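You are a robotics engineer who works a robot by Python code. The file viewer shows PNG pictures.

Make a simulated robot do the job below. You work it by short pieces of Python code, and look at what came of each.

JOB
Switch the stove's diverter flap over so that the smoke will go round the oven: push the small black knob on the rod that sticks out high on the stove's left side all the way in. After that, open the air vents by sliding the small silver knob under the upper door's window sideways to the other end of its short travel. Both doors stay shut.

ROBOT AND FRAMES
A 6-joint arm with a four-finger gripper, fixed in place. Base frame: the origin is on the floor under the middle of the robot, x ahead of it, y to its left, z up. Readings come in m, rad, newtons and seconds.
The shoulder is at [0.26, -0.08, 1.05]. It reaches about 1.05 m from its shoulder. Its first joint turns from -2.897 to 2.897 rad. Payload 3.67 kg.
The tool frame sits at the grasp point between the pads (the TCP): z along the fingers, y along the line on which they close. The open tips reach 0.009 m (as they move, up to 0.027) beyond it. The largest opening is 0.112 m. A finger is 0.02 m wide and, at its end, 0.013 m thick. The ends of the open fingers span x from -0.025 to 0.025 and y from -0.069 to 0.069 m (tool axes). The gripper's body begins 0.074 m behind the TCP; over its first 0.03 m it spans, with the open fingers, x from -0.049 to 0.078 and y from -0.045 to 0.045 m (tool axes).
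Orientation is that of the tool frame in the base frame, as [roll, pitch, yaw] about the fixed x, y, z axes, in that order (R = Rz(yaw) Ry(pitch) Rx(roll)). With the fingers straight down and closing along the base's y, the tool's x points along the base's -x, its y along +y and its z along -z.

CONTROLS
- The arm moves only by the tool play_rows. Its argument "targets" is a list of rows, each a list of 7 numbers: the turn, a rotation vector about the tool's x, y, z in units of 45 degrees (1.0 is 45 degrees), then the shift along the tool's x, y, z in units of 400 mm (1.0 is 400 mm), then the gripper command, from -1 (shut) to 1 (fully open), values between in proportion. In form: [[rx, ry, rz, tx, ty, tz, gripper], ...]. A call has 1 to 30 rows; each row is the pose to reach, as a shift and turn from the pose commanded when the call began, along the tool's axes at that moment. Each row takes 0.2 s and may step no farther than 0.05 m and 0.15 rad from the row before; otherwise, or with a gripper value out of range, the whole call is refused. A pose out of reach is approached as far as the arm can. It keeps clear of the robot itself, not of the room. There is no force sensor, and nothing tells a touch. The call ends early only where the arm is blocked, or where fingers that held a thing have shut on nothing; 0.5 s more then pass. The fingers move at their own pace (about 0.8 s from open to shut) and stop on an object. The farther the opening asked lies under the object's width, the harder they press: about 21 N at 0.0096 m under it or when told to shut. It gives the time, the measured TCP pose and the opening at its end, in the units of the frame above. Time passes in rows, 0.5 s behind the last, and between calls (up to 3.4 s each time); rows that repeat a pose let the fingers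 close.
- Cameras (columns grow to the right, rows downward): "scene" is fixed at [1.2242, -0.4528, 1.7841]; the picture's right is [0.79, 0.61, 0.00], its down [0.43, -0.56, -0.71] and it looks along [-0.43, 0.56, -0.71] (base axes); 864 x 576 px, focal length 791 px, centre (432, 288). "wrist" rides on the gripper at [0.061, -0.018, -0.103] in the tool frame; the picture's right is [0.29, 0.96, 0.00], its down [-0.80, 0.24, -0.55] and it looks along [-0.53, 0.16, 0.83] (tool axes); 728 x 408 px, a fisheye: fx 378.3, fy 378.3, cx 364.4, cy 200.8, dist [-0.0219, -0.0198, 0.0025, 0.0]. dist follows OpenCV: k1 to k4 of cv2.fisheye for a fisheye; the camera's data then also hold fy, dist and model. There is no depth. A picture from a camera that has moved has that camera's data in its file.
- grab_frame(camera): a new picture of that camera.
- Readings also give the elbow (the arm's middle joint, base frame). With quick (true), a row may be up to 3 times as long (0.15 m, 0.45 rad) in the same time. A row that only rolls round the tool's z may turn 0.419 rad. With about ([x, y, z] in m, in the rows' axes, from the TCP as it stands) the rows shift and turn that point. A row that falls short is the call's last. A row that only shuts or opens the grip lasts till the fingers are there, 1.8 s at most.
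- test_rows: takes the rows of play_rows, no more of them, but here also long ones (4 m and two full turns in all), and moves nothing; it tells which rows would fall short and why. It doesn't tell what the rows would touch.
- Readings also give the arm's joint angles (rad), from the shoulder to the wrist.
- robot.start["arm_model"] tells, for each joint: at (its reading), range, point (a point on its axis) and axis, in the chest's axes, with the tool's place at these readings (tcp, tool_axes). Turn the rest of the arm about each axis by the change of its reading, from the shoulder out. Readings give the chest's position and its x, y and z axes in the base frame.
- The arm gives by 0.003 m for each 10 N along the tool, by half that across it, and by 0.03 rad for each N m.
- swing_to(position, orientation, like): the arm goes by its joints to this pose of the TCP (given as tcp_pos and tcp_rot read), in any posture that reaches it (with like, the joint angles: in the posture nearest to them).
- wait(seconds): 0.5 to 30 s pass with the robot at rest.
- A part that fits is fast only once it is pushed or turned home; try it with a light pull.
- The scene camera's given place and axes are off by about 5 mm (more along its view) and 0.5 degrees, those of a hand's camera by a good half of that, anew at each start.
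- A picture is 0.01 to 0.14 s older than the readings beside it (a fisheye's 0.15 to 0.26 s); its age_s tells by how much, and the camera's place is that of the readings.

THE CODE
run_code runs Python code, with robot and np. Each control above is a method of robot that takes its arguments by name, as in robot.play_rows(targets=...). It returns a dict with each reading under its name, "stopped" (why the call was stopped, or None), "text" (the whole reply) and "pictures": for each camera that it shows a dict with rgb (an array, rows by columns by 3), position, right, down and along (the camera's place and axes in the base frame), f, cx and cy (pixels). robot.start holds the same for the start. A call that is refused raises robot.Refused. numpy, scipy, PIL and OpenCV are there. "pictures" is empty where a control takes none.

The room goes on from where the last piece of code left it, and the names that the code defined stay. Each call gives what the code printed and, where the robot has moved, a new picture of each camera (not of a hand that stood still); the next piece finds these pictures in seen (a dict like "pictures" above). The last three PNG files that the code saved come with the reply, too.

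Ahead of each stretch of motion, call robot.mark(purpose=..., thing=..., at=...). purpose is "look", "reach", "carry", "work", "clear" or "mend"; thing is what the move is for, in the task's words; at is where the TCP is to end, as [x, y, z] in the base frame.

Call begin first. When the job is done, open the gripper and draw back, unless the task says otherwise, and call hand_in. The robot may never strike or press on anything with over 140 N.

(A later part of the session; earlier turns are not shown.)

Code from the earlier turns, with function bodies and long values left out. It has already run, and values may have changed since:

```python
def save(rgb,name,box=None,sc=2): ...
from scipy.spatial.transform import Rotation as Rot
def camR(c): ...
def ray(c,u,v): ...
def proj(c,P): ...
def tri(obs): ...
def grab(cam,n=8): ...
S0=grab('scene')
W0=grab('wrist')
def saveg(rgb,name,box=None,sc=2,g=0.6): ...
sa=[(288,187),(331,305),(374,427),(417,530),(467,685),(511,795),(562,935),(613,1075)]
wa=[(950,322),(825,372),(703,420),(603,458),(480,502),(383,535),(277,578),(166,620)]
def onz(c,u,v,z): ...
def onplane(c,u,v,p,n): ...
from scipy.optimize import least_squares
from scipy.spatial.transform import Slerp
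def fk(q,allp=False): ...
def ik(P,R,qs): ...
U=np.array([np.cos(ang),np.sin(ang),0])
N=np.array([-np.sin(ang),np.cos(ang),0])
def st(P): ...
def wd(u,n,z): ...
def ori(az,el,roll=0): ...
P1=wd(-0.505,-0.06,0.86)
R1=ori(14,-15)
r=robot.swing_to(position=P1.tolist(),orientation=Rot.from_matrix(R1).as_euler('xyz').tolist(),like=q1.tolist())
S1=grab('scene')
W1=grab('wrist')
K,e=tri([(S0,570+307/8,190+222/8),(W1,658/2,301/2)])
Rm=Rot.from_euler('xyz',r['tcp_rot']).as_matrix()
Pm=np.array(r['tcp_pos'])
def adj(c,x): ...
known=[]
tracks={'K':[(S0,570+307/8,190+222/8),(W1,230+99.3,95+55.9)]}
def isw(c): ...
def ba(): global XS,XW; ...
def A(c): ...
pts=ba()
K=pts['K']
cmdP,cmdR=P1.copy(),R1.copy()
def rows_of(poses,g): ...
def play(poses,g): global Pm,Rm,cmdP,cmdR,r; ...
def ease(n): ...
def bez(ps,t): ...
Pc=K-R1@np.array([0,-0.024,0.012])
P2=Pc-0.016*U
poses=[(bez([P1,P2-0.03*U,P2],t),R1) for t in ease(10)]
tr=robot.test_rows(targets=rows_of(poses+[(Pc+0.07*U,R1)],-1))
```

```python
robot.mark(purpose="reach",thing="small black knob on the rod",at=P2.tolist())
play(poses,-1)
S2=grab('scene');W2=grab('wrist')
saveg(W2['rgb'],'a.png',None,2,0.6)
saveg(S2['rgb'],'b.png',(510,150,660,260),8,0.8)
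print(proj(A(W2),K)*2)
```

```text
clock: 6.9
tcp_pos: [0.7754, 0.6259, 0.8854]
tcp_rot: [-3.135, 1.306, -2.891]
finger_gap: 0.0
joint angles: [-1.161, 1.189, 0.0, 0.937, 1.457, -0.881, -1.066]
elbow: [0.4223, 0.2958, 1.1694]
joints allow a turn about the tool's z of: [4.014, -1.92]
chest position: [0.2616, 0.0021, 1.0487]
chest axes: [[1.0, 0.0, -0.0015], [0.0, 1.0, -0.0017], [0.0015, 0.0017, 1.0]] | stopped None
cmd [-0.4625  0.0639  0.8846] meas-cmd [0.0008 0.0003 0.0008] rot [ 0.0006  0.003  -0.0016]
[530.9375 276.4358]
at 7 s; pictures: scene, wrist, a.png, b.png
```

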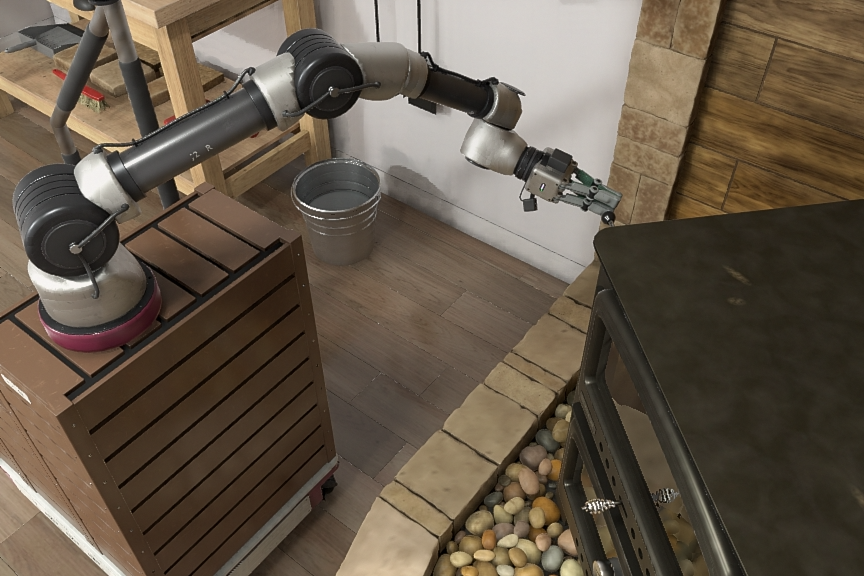

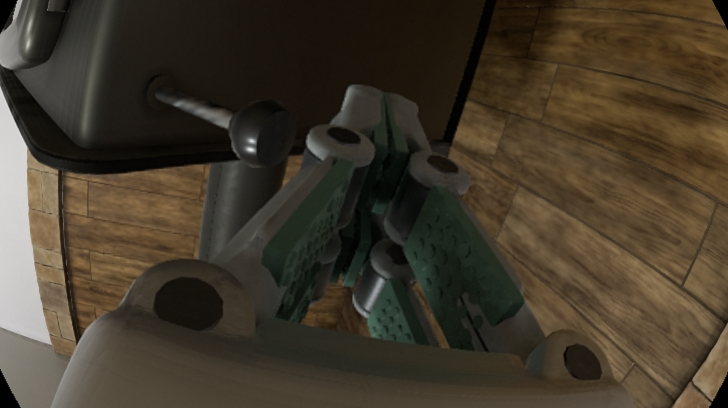

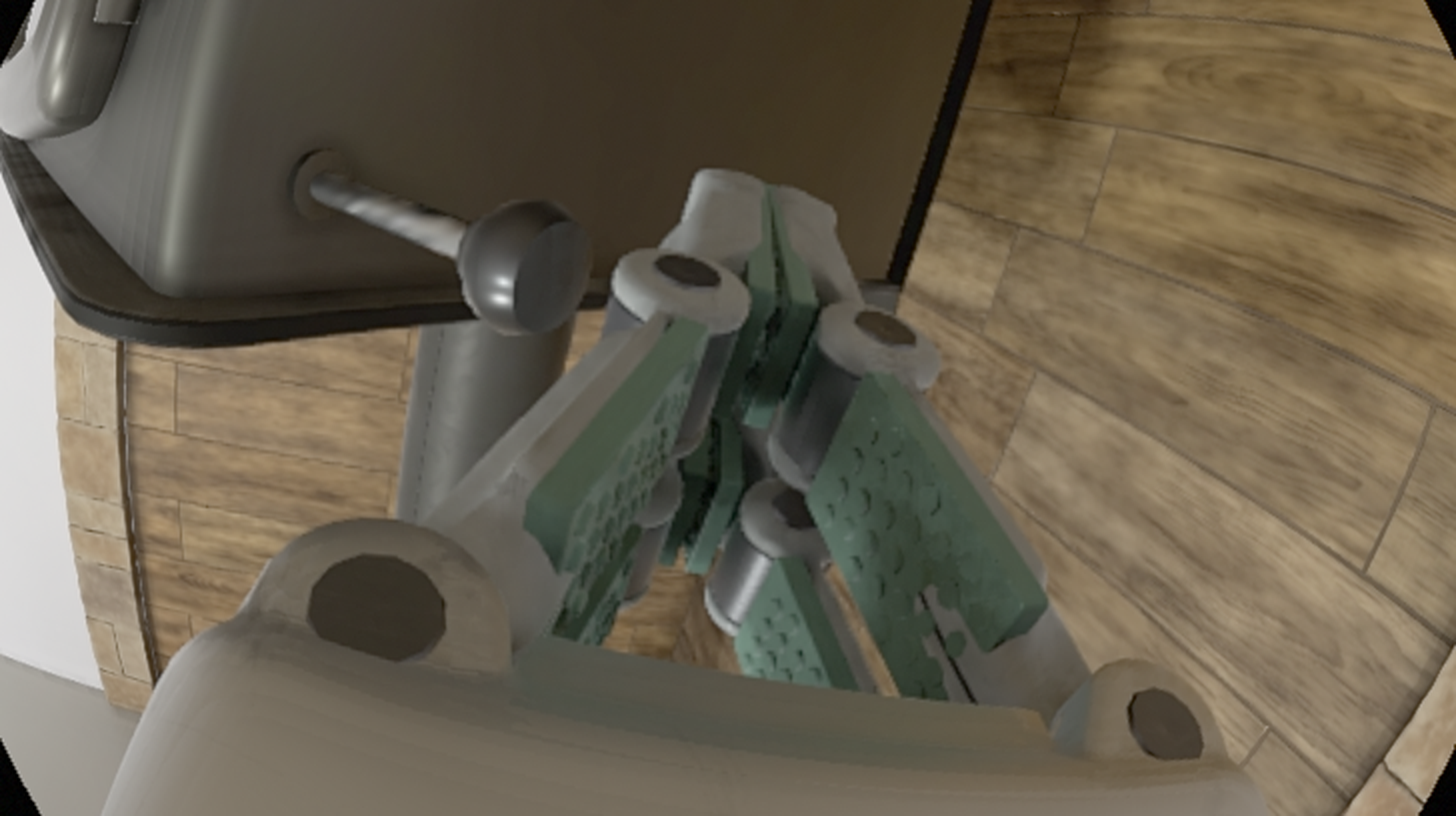

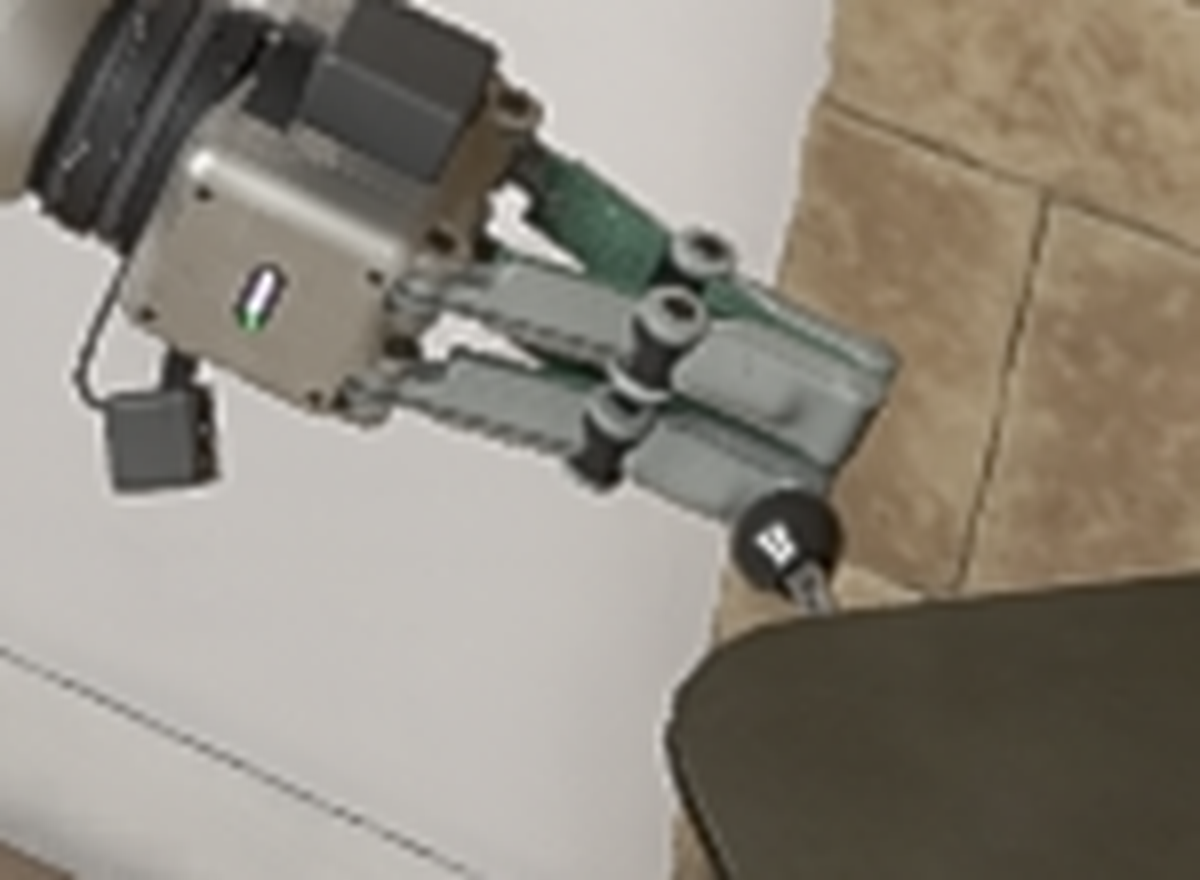

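```python
tracks['K'].append((W2,526/2,267/2))
tracks['C']=[(W1,230+25.8,95+27.2),(W2,325/2,187/2)]
pts=ba()
for n in ('K','C','h3','h4'):print(n,pts[n],st(pts[n]),'tool',Rm.T@(pts[n]-Pm),[proj(A(c),pts[n])-[u,v] for c,u,v in tracks[n]])
K=pts['K']
print('collar on axis',st(onplane(A(W2),325/2,187/2,K,N)),st(onplane(A(W1),230+25.8,95+27.2,K,N)))
print('outer face',st(onplane(A(W2),550/2,277/2,K,N)),'diam',np.linalg.norm(K-W2['position'])*67/378.3)
print('tip',Rm.T@(onplane(A(W2),770/2,184/2,Pm,Rm[:,1])-Pm),Rm.T@(onplane(A(S2),510+893/8,150+365/8,Pm,Rm[:,1])-Pm))
for z in (0.912,0.916,0.92,0.924):
    print(z,st(onz(A(W2),400/2,327/2,z)),st(onz(A(W1),600/2,323/2,z)),st(onz(A(S0),570+400/8,190+286/8,z)),'| under edge',st(onz(A(W2),400/2,307/2,z)),'wall',st(onz(A(W2),400/2,288/2,z)))
```

```text
cost 8.335895587132379 [-0.0023 -0.0024 -0.0021  0.0052 -0.0055  0.0102] [-0.0002 -0.0007  0.0027  0.0024  0.0029 -0.0025]
K [0.8025 0.5938 0.8801] [-0.42    0.0594  0.8801] tool [ 0.0004 -0.0377  0.0193] [array([-0.4473, -0.1225]), array([-0.682 , -1.1904]), array([0.3753, 0.5855])]
C [0.8571 0.5441 0.8802] [-0.3462  0.0605  0.8802] tool [-0.0104 -0.0991  0.0588] [array([ 0.1535, -0.4977]), array([-0.0868,  0.3009])]
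h3 [1.0409 0.2732 0.6144] [-0.0268 -0.0111  0.6144] tool [ 0.2172 -0.4059  0.2375] [array([-0.203 ,  0.2104]), array([0.3238, 0.303 ])]
h4 [1.0689 0.247  0.611 ] [ 0.0116 -0.011   0.611 ] tool [ 0.215  -0.4382  0.2585] [array([ 0.1283, -0.1288]), array([-0.2084, -0.1955])]
collar on axis [-0.348   0.0594  0.8797] [-0.3472  0.0594  0.8804]
outer face [-0.4258  0.0594  0.88  ] diam 0.024502733335917525
tip [ 0.0242 -0.      0.0284] [-0.0273 -0.      0.0236]
0.912 [-0.363   0.0802  0.912 ] [-0.3627  0.1124  0.912 ] [-0.3598  0.0559  0.912 ] | under edge [-0.348   0.0914  0.912 ] wall [-0.3311  0.1041  0.912 ]
0.916 [-0.3529  0.0886  0.916 ] [-0.3536  0.1258  0.916 ] [-0.3554  0.0537  0.916 ] | under edge [-0.337   0.1006  0.916 ] wall [-0.3189  0.1141  0.916 ]
0.92 [-0.3429  0.097   0.92  ] [-0.3445  0.1392  0.92  ] [-0.351   0.0516  0.92  ] | under edge [-0.3259  0.1097  0.92  ] wall [-0.3066  0.1241  0.92  ]
0.924 [-0.3329  0.1053  0.924 ] [-0.3353  0.1526  0.924 ] [-0.3466  0.0494  0.924 ] | under edge [-0.3149  0.1189  0.924 ] wall [-0.2944  0.1342  0.924 ]
at 7 s; pictures: none, as the robot has not moved
```

```python
P3=P2+0.060*U
robot.mark(purpose="work",thing="small black knob on the rod",at=(P2+0.08*U).tolist())
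play([(P2+(P3-P2)*t,R1) for t in ease(8)],-1)
W3=grab('wrist')
saveg(W3['rgb'],'a.png',(150,20,450,220),5,0.55)
for d in (0.035,0.04,0.045):print(d,(proj(A(W3),K+d*U)-[150,20])*5)
print((proj(A(W3),pts['C'])-[150,20])*5)
```

```text
clock: 8.9
tcp_pos: [0.8177, 0.5877, 0.8851]
tcp_rot: [-3.14, 1.303, -2.894]
finger_gap: 0.0
joint angles: [-1.089, 1.148, 0.0, 1.035, 1.36, -0.829, -0.977]
elbow: [0.4479, 0.2773, 1.1875]
joints allow a turn about the tool's z of: [3.84, -1.92]
chest position: [0.2616, 0.0023, 1.0487]
chest axes: [[1.0, 0.0, -0.0014], [0.0, 1.0, -0.0018], [0.0014, 0.0018, 1.0]] | stopped None
cmd [-0.4025  0.0639  0.8846] meas-cmd [-0.0022  0.0014  0.0005] rot [-0.0015  0.006  -0.0009]
0.035 [820.5865 676.2652]
0.04 [761.4774 652.0206]
0.045 [704.9485 628.9307]
[436.1876 518.2016]
at 9 s; pictures: scene, wrist, a.png
```

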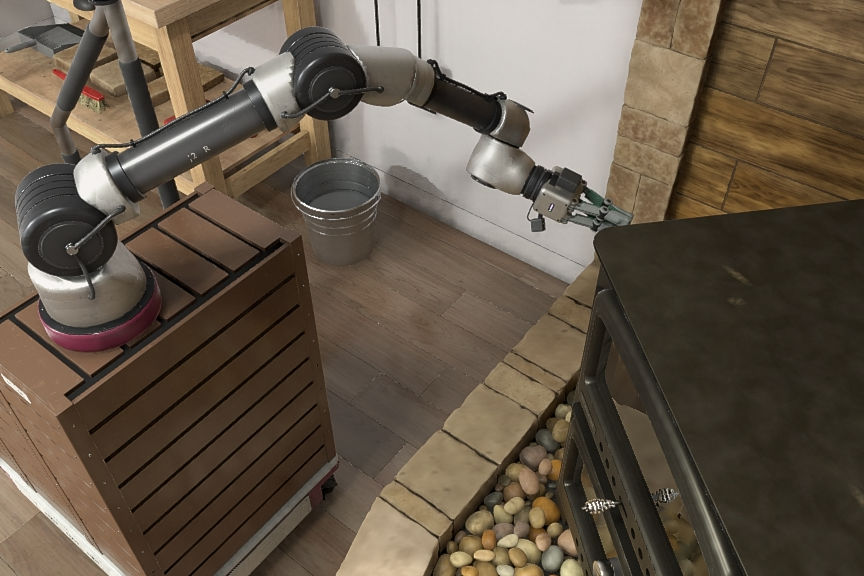

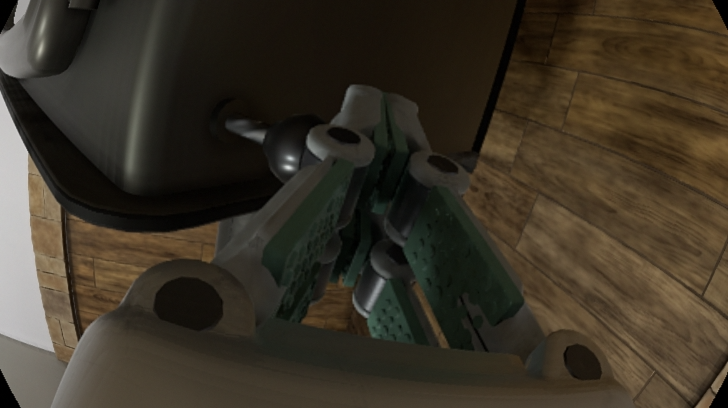

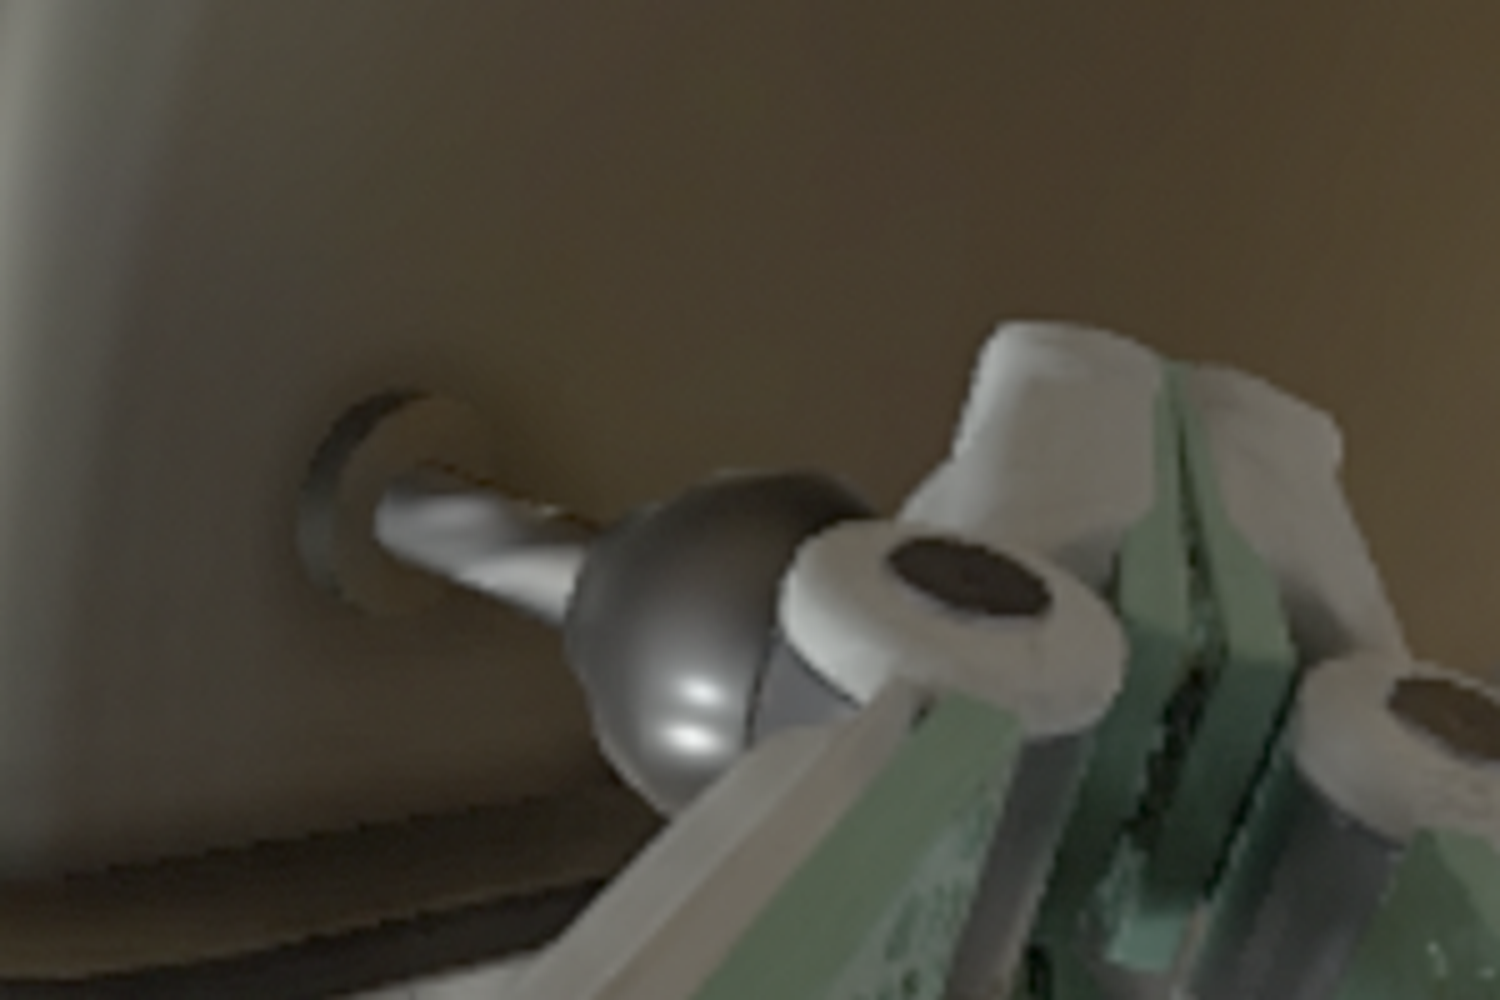

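```python
Pa=cmdP.copy()
play([(Pa+0.009*U*t,R1) for t in ease(3)],-1)
W4=grab('wrist')
saveg(W4['rgb'],'a.png',(150,20,450,220),5,0.55)
for d in (0.04,0.045,0.05):print(d,(proj(A(W4),K+d*U)-[150,20])*5)
print((proj(A(W4),pts['C'])-[150,20])*5)
```

```text
clock: 10.0
tcp_pos: [0.8228, 0.5805, 0.8849]
tcp_rot: [3.141, 1.305, -2.894]
finger_gap: 0.0
joint angles: [-1.079, 1.143, 0.0, 1.047, 1.344, -0.822, -0.963]
elbow: [0.4521, 0.2748, 1.1901]
joints allow a turn about the tool's z of: [3.84, -1.92]
chest position: [0.2616, 0.0024, 1.0487]
chest axes: [[1.0, 0.0001, -0.0014], [-0.0001, 1.0, -0.0019], [0.0014, 0.0019, 1.0]] | stopped None
cmd [-0.3935  0.0639  0.8846] meas-cmd [-0.0026 -0.0004  0.0003] rot [-0.0037  0.004  -0.0008]
0.04 [841.8665 680.6916]
0.045 [781.1467 655.9466]
0.05 [723.0504 632.3764]
[490.5809 536.8183]
at 10 s; pictures: scene, wrist, a.png
```

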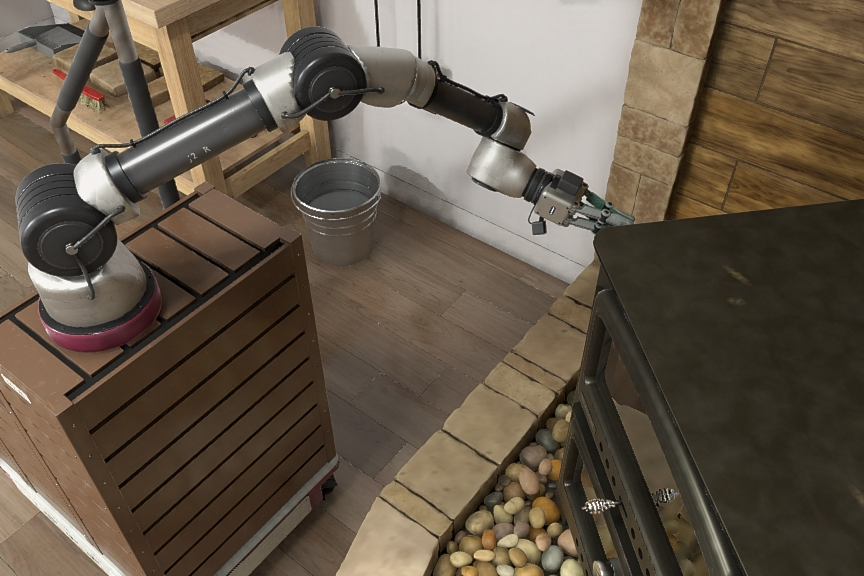

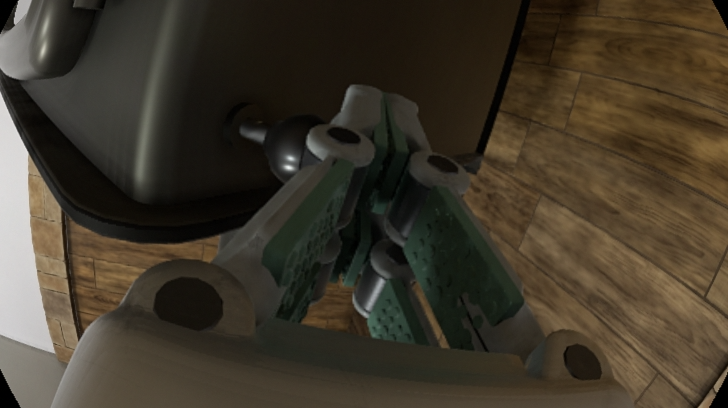

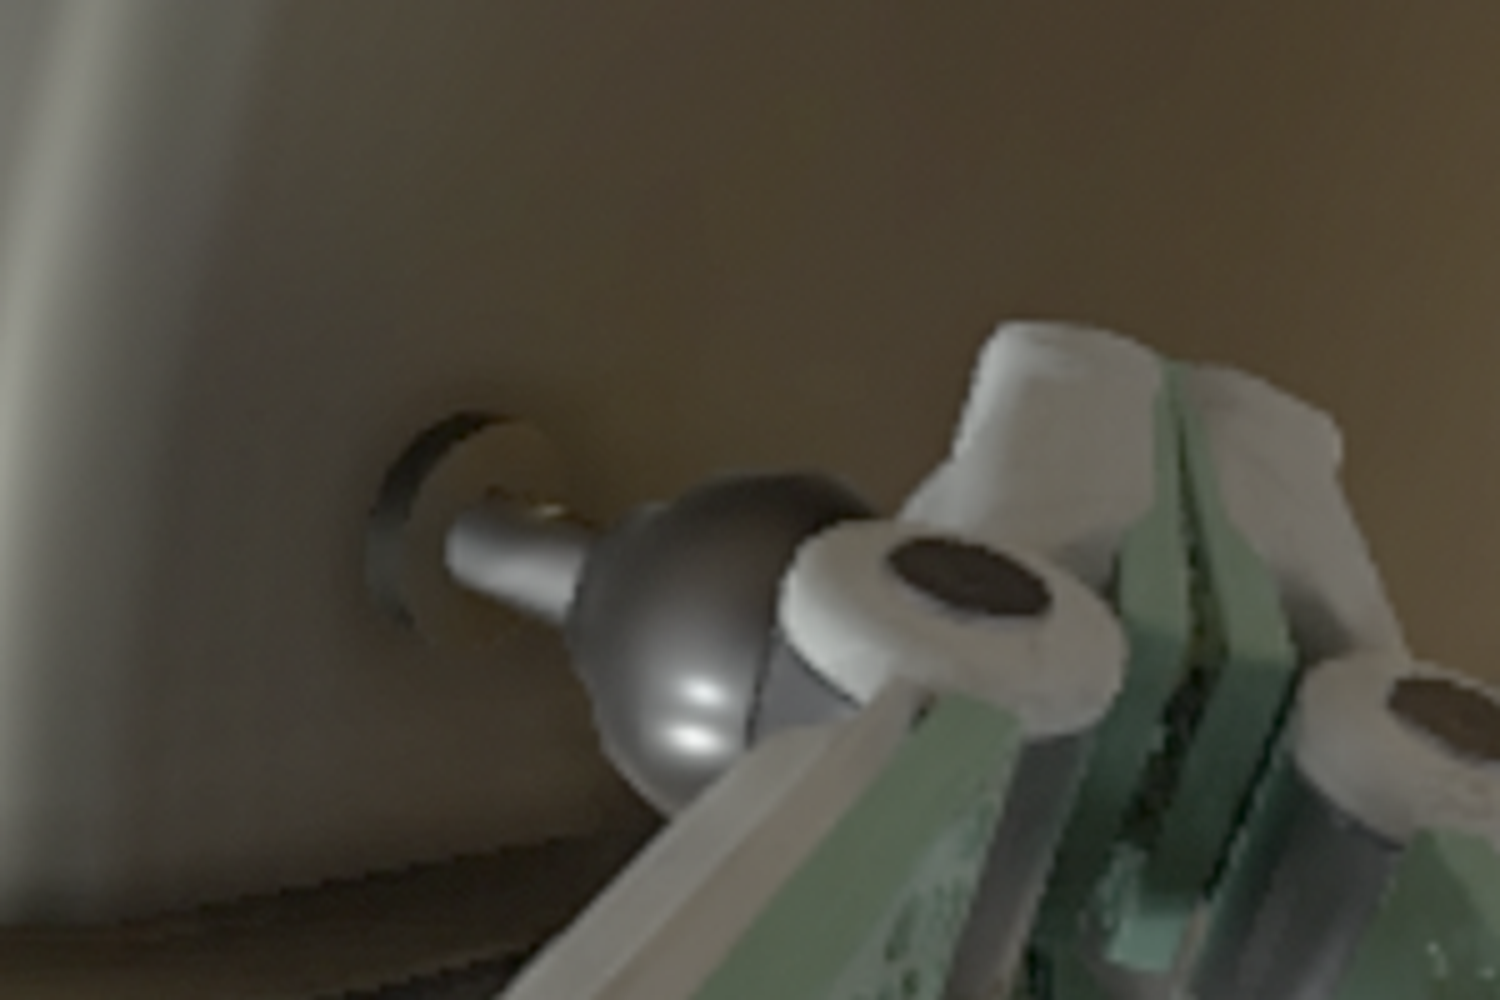

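```python
Pa=cmdP.copy()
play([(Pa+0.009*U*t,R1) for t in ease(3)],-1)
W5=grab('wrist')
saveg(W5['rgb'],'a.png',(150,20,450,220),5,0.55)
for d in (0.05,0.055,0.06):print(d,(proj(A(W5),K+d*U)-[150,20])*5)
print((proj(A(W5),pts['C'])-[150,20])*5)
```

```text
clock: 10.9
tcp_pos: [0.8303, 0.5742, 0.8839]
tcp_rot: [-3.138, 1.305, -2.89]
finger_gap: 0.0
joint angles: [-1.068, 1.138, 0.0, 1.059, 1.328, -0.813, -0.951]
elbow: [0.4532, 0.2705, 1.1889]
joints allow a turn about the tool's z of: [3.84, -1.92]
chest position: [0.2616, 0.0023, 1.0487]
chest axes: [[1.0, 0.0001, -0.0014], [-0.0001, 1.0, -0.0018], [0.0014, 0.0018, 1.0]] | stopped None
cmd [-0.3845  0.0639  0.8846] meas-cmd [-0.0018  0.0002 -0.0007] rot [-0.0034  0.004  -0.0019]
0.05 [812.8552 696.5038]
0.055 [752.6484 671.3658]
0.06 [695.1142 647.424 ]
[559.5123 588.6156]
at 11 s; pictures: scene, wrist, a.png
```

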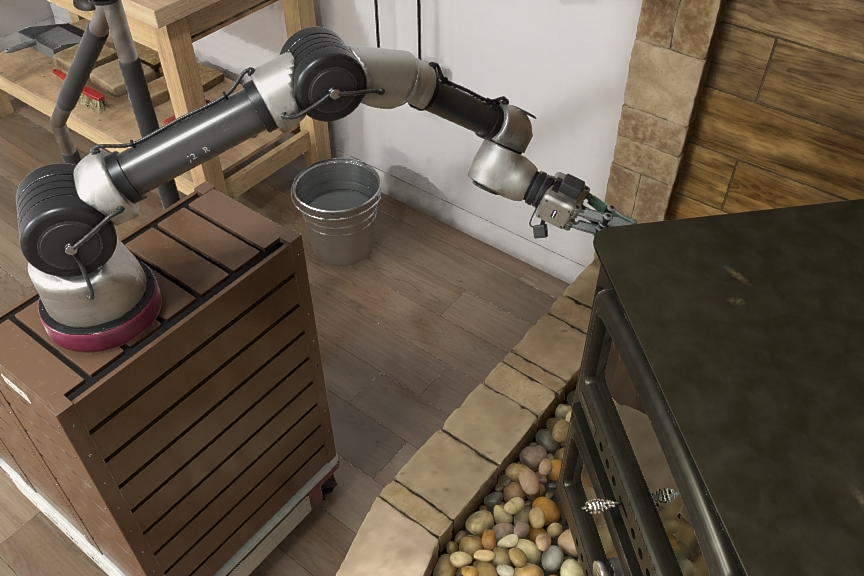

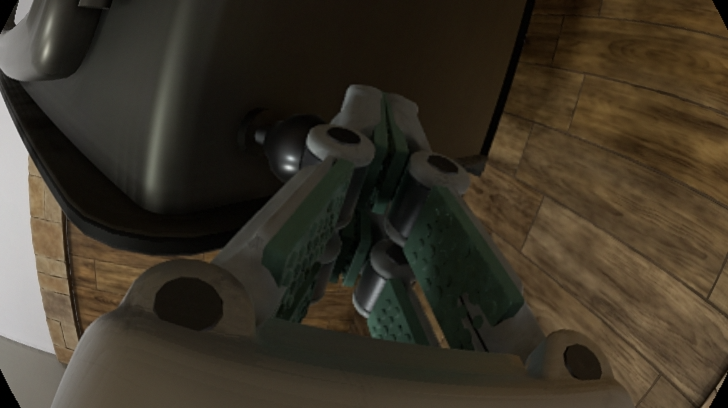

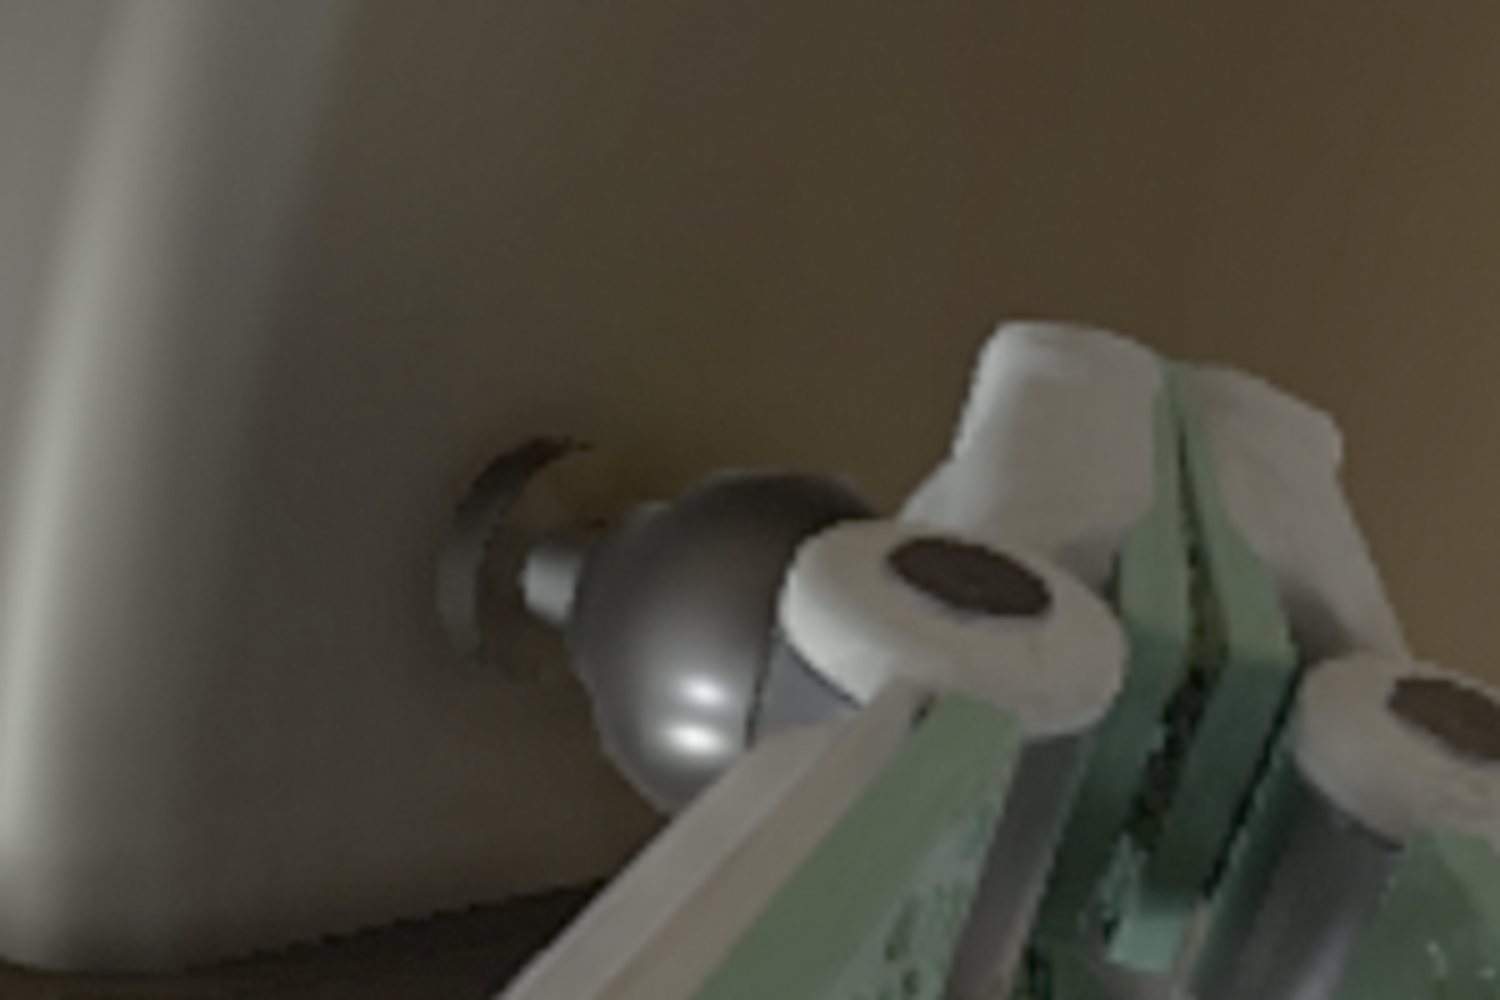

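```python
Pa=cmdP.copy()
robot.mark(purpose="work",thing="small black knob on the rod",at=(Pa+0.008*U).tolist())
play([(Pa+0.008*U*t,R1) for t in ease(3)],-1)
W6=grab('wrist')
saveg(W6['rgb'],'a.png',(150,20,450,220),5,0.55)
```

```text
clock: 11.8
tcp_pos: [0.8332, 0.5709, 0.8833]
tcp_rot: [3.14, 1.304, -2.89]
finger_gap: 0.0
joint angles: [-1.061, 1.134, 0.0, 1.068, 1.318, -0.806, -0.942]
elbow: [0.4557, 0.2714, 1.1936]
joints allow a turn about the tool's z of: [3.84, -1.92]
chest position: [0.2614, 0.0023, 1.0482]
chest axes: [[1.0, 0.0003, -0.0012], [-0.0003, 1.0, -0.0021], [0.0012, 0.0021, 1.0]] | stopped None
cmd [-0.3765  0.0639  0.8846] meas-cmd [-0.0054 -0.0002 -0.0013] rot [-0.0086  0.005  -0.0019]
at 12 s; pictures: scene, wrist, a.png
```

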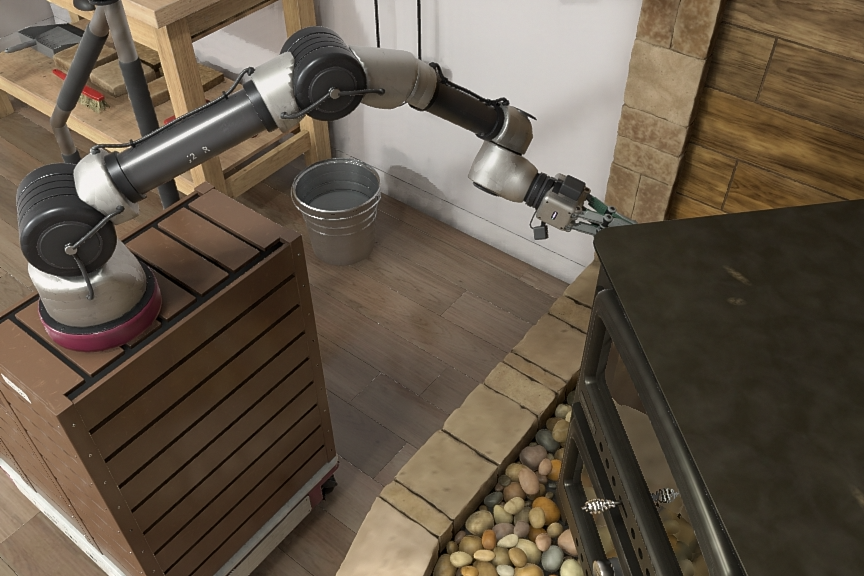

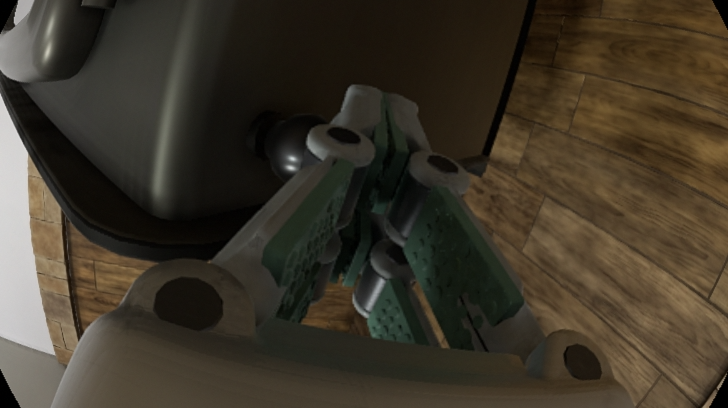

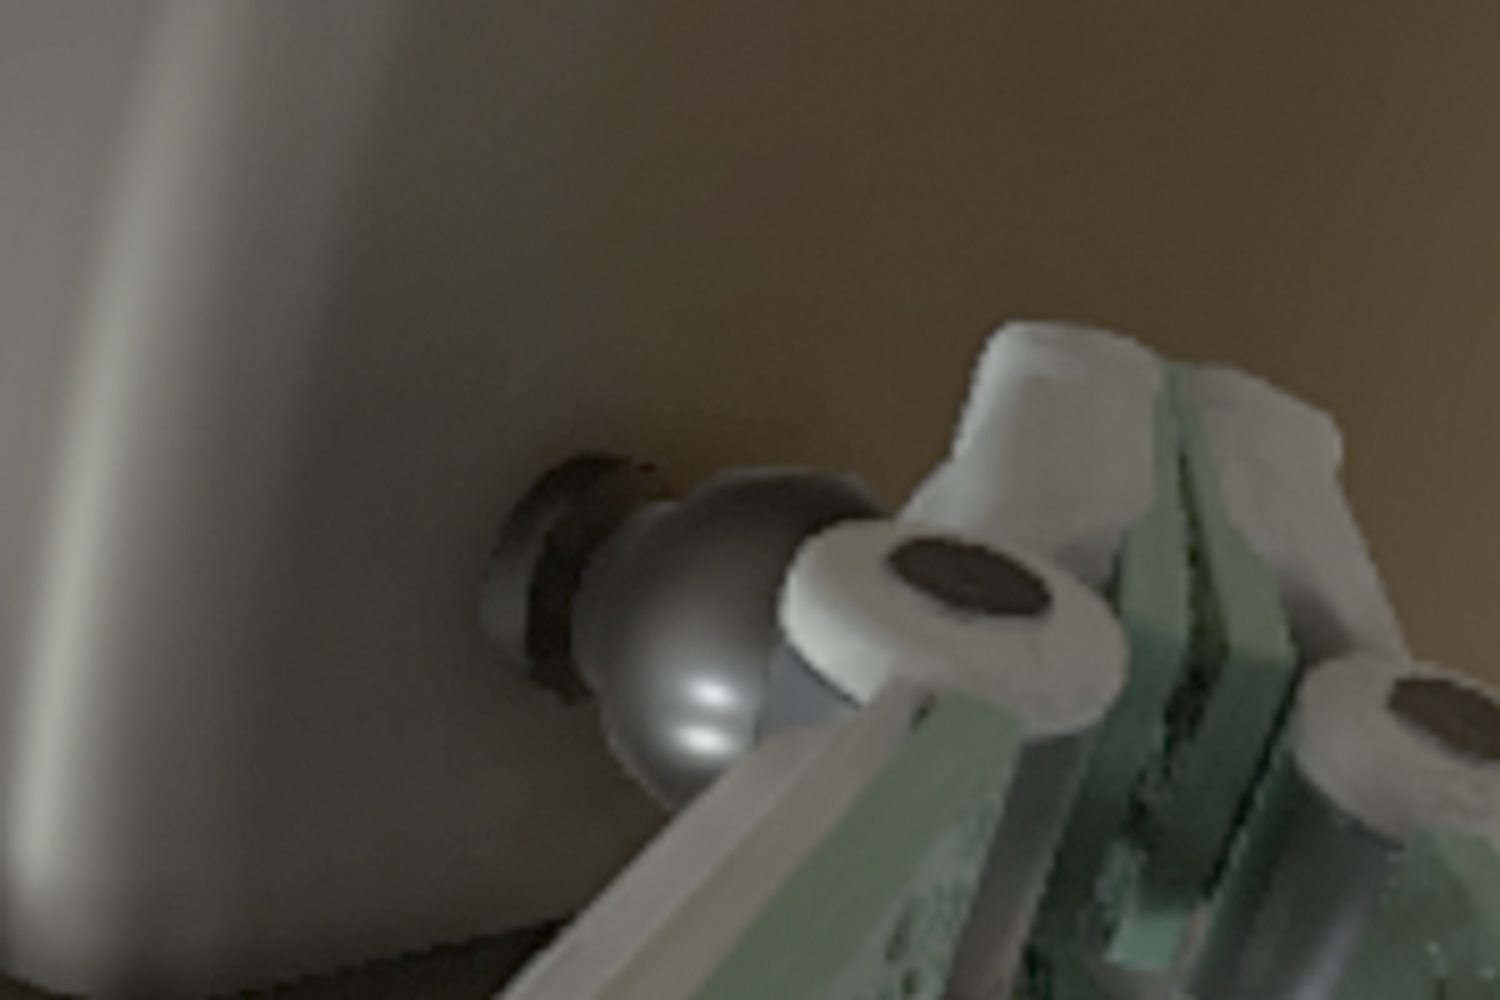

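```python
Pa=cmdP.copy();P7=wd(-0.428,-0.04,0.888)
c=dict(A(W6));c['position']=c['position']+P7-Pm;print(proj(c,K+0.063*U))
robot.mark(purpose="clear",thing="small black knob on the rod",at=P7.tolist())
play([(bez([Pa,Pa-0.045*U-0.004*N,P7],t),R1) for t in ease(6)],-1)
W7=grab('wrist');S7=grab('scene')
saveg(W7['rgb'],'a.png',(230,60,380,160),9,0.5)
```

```text
[341.2663 114.1116]
clock: 13.4
tcp_pos: [0.7284, 0.5262, 0.8877]
tcp_rot: [-3.134, 1.306, -2.891]
finger_gap: 0.0
joint angles: [-1.187, 0.981, 0.0, 1.445, 1.251, -0.965, -0.702]
elbow: [0.3996, 0.2663, 1.2523]
joints allow a turn about the tool's z of: [3.665, -2.269]
chest position: [0.2611, 0.0018, 1.0485]
chest axes: [[1.0, 0.0, -0.0014], [0.0, 1.0, -0.0014], [0.0014, 0.0014, 1.0]] | stopped None
cmd [-0.428 -0.04   0.888] meas-cmd [ 0.0003 -0.0006 -0.0003] rot [ 0.0016  0.003  -0.0016]
at 13 s; pictures: scene, wrist, a.png
```

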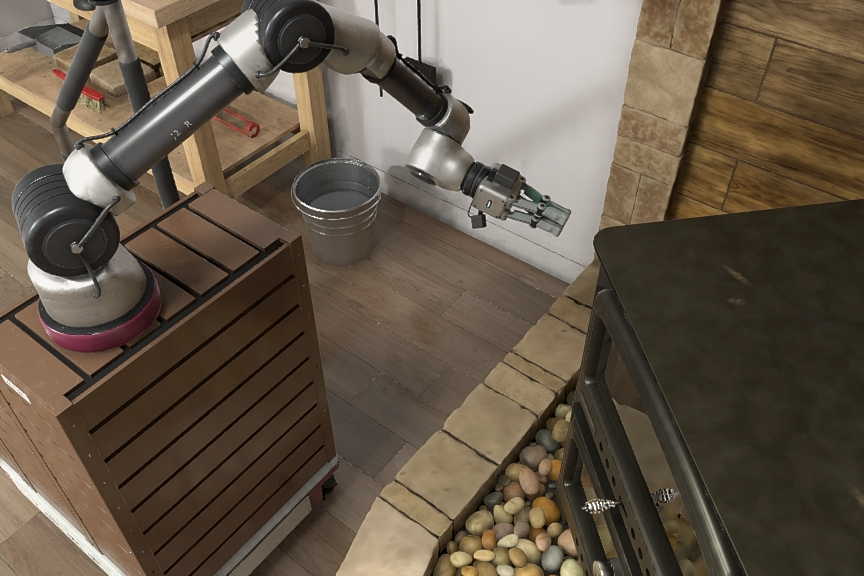

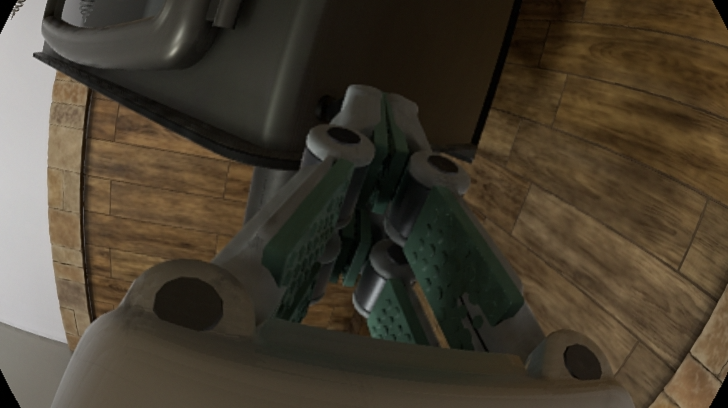

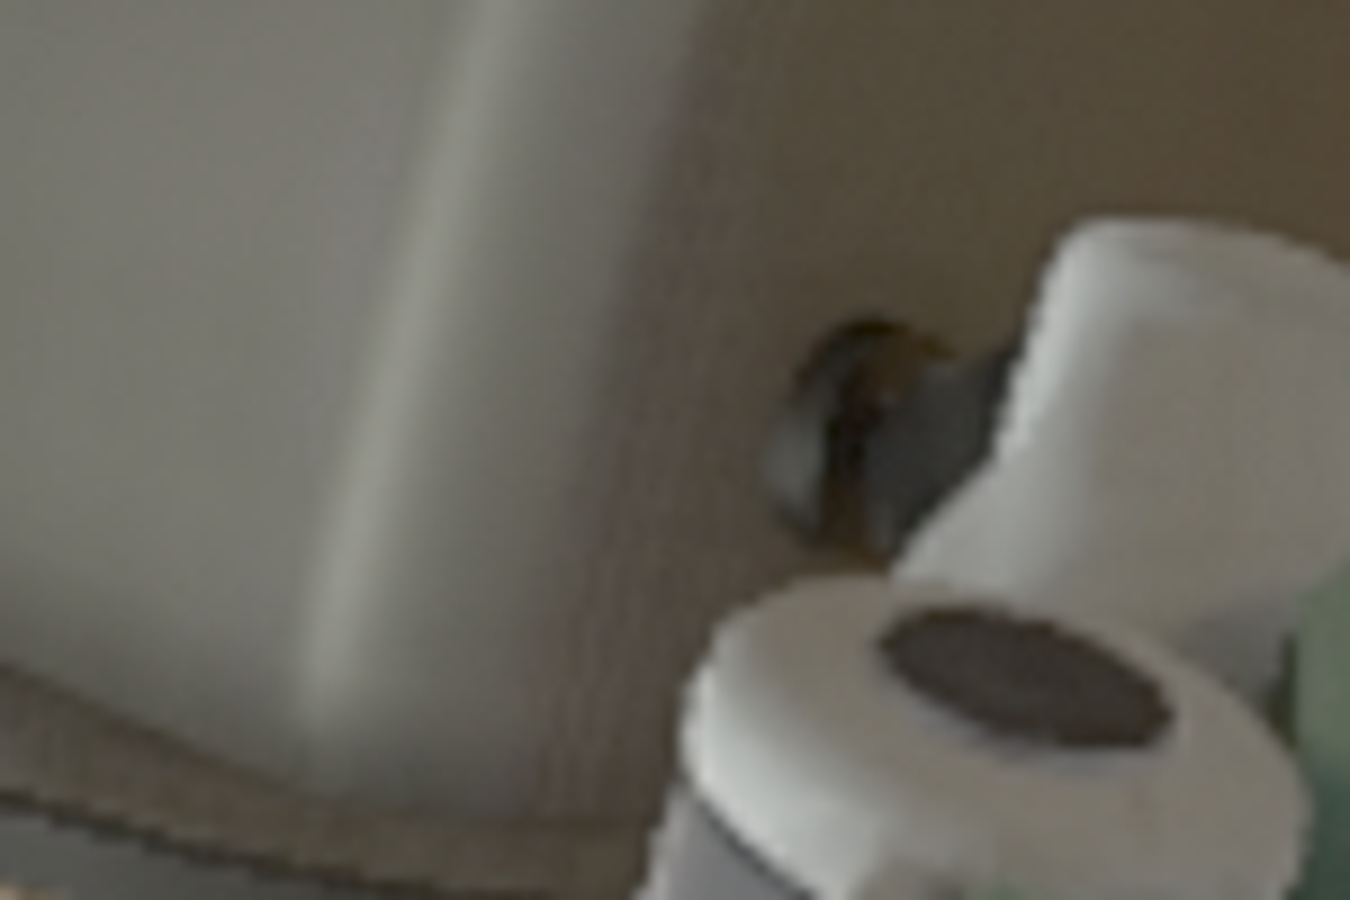

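```python
B=tri([(A(S0),560+432/7,420+578/7),(A(W0),290+56,250+47.5)]);T=tri([(A(S0),560+152/7,420+617/7),(A(W0),290+43.5,250+32)])
print(st(B[0]),B[1],st(T[0]),T[1]);zb=B[0][2]
print('thick',st(onz(A(S0),560+255/7,420+603/7,zb)))
R8=ori(43,-25)
SK=wd(-0.014,-0.051,0.613)
Pc2=SK-R8@np.array([0,-0.025,0.012]);P8=Pc2-0.022*U-0.003*N
print(st(Pc2),st(P8))
sl=Slerp([0,1],Rot.from_matrix([R1,R8]))
n=17
poses=[(bez([P7,wd(-0.40,-0.15,0.86),wd(-0.17,-0.10,0.63),P8],t),sl(t).as_matrix()) for t in ease(n)]
q=np.array(r['joint angles']);pp=P7
corn=np.array([[x,y,z] for x,z,ys in [(-.025,.028,.015),(.025,.028,.015),(-.049,-.074,.045),(.078,-.074,.045)] for y in (-ys,ys)])
for P,R in poses:
    q,e=ik(P,R,q);cs=np.array([st(P+R@c) for c in corn])
    print(st(P),'step %.3f'%np.linalg.norm(P-pp),'max u,n',cs.max(0)[:2],q.round(2));pp=P
print(robot.test_rows(targets=rows_of(poses+[(Pc2+0.03*U,R8)],-1))['text'])
```

```text
[-0.014  -0.0118  0.6145] [array([-0.1916,  0.2001]), array([0.1333, 0.1219])] [-0.0169 -0.0773  0.6143] [array([ 0.8321, -0.8025]), array([-0.5804, -0.5263])]
thick [-0.015  -0.0543  0.6145]
[-0.0397 -0.0602  0.6181] [-0.0617 -0.0632  0.6181]
[-0.4271 -0.0432  0.8871] step 0.003 max u,n [-0.3964 -0.0069] [-1.19  0.98  0.    1.45  1.24 -0.97 -0.69]
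[-0.4239 -0.0519  0.8839] step 0.010 max u,n [-0.3935 -0.0154] [-1.19  0.97  0.    1.5   1.21 -0.97 -0.65]
[-0.4171 -0.064   0.8772] step 0.015 max u,n [-0.3872 -0.0273] [-1.18  0.96  0.    1.56  1.16 -0.96 -0.59]
[-0.4052 -0.0773  0.8655] step 0.021 max u,n [-0.3759 -0.0403] [-1.17  0.95  0.    1.63  1.08 -0.96 -0.51]
[-0.387  -0.0895  0.8479] step 0.028 max u,n [-0.3584 -0.0523] [-1.15  0.96  0.    1.7   0.98 -0.97 -0.42]
[-0.3621 -0.0991  0.8243] step 0.036 max u,n [-0.3343 -0.0616] [-1.11  0.99  0.    1.77  0.86 -0.99 -0.31]
[-0.3307 -0.1051  0.7956] step 0.043 max u,n [-0.304  -0.0674] [-1.05  1.04  0.    1.81  0.71 -1.01 -0.21]
[-0.2944 -0.1071  0.7635] step 0.048 max u,n [-0.2688 -0.0693] [-0.97  1.1   0.    1.82  0.55 -1.04 -0.13]
[-0.255  -0.1054  0.7306] step 0.051 max u,n [-0.2281 -0.0675] [-0.88  1.16  0.    1.81  0.39 -1.06 -0.08]
[-0.215  -0.1006  0.6993] step 0.051 max u,n [-0.185  -0.0628] [-0.79  1.23  0.    1.76  0.24 -1.06 -0.05]
[-0.1768 -0.0939  0.6719] step 0.047 max u,n [-0.1439 -0.0562] [-0.69  1.29  0.    1.7   0.1  -1.04 -0.03]
[-0.1424 -0.0864  0.6502] step 0.041 max u,n [-0.107  -0.0488] [-0.61  1.35  0.    1.63 -0.03 -1.   -0.  ]
[-0.1134 -0.079   0.6348] step 0.034 max u,n [-0.0758 -0.0416] [-0.55  1.39  0.    1.56 -0.14 -0.97  0.02]
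[-0.0908 -0.0725  0.6252] step 0.025 max u,n [-0.0514 -0.0353] [-0.5   1.42  0.    1.5  -0.24 -0.93  0.05]
[-0.0746 -0.0675  0.6204] step 0.018 max u,n [-0.0339 -0.0304] [-0.47  1.44  0.    1.45 -0.31 -0.9   0.08]
[-0.0649 -0.0643  0.6185] step 0.010 max u,n [-0.0234 -0.0274] [-0.45  1.45  0.    1.43 -0.35 -0.88  0.1 ]
[-0.0617 -0.0632  0.6181] step 0.003 max u,n [-0.0198 -0.0263] [-0.44  1.45  0.    1.42 -0.37 -0.87  0.11]
every row is in reach
at 13 s; pictures: scene, wrist
```

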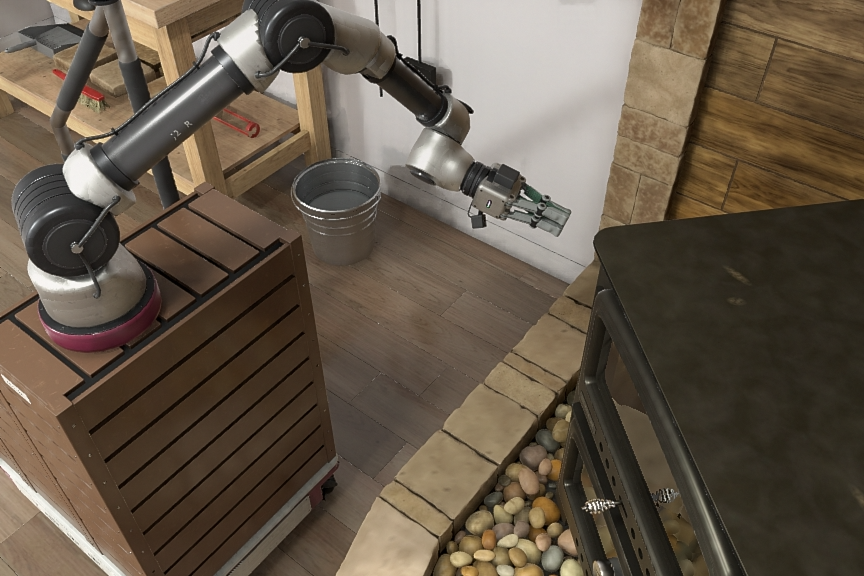

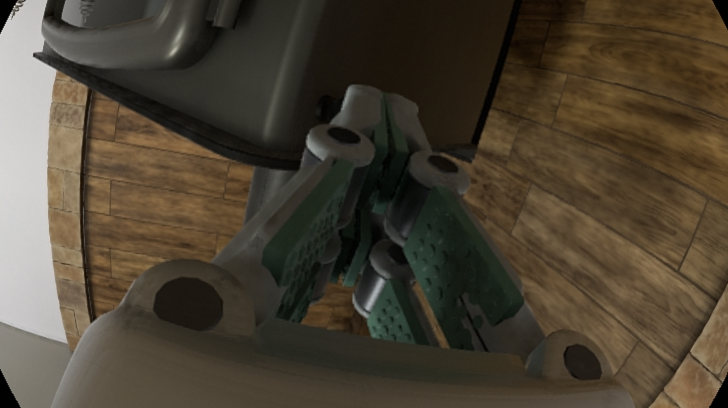

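```python
SK=wd(-0.0145,-0.055,0.6145)
Pc2=SK-R8@np.array([0,-0.025,0.012]);P8=Pc2-0.022*U-0.003*N
poses=[(bez([P7,wd(-0.40,-0.15,0.86),wd(-0.17,-0.10,0.63),P8],t),sl(t).as_matrix()) for t in ease(19)]
robot.mark(purpose="reach",thing="small silver knob under the upper door's window",at=P8.tolist())
play(poses,-1)
W8=grab('wrist');S8=grab('scene')
saveg(W8['rgb'],'a.png',None,2,0.6)
saveg(S8['rgb'],'b.png',(520,420,680,560),7,0.7)
print(proj(A(W8),B[0])*2,proj(A(W8),T[0])*2,proj(A(W8),SK)*2)
```

```text
clock: 18.1
tcp_pos: [0.9767, 0.2568, 0.6194]
tcp_rot: [-3.141, 1.132, -2.394]
finger_gap: 0.0
joint angles: [-0.438, 1.435, 0.0, 1.442, -0.365, -0.885, 0.101]
elbow: [0.6474, 0.105, 1.0682]
joints allow a turn about the tool's z of: [2.793, -2.967]
chest position: [0.2614, 0.0007, 1.0489]
chest axes: [[1.0, -0.0001, -0.0018], [0.0001, 1.0, -0.0005], [0.0018, 0.0005, 1.0]] | stopped None
cmd [-0.0622 -0.0672  0.6196] meas-cmd [-0.0001  0.0002 -0.0002] rot [0.0032 0.0025 0.0012]
[514.4269 272.7688] [435.689  266.6068] [463.4207 268.3134]
at 18 s; pictures: scene, wrist, a.png, b.png
```

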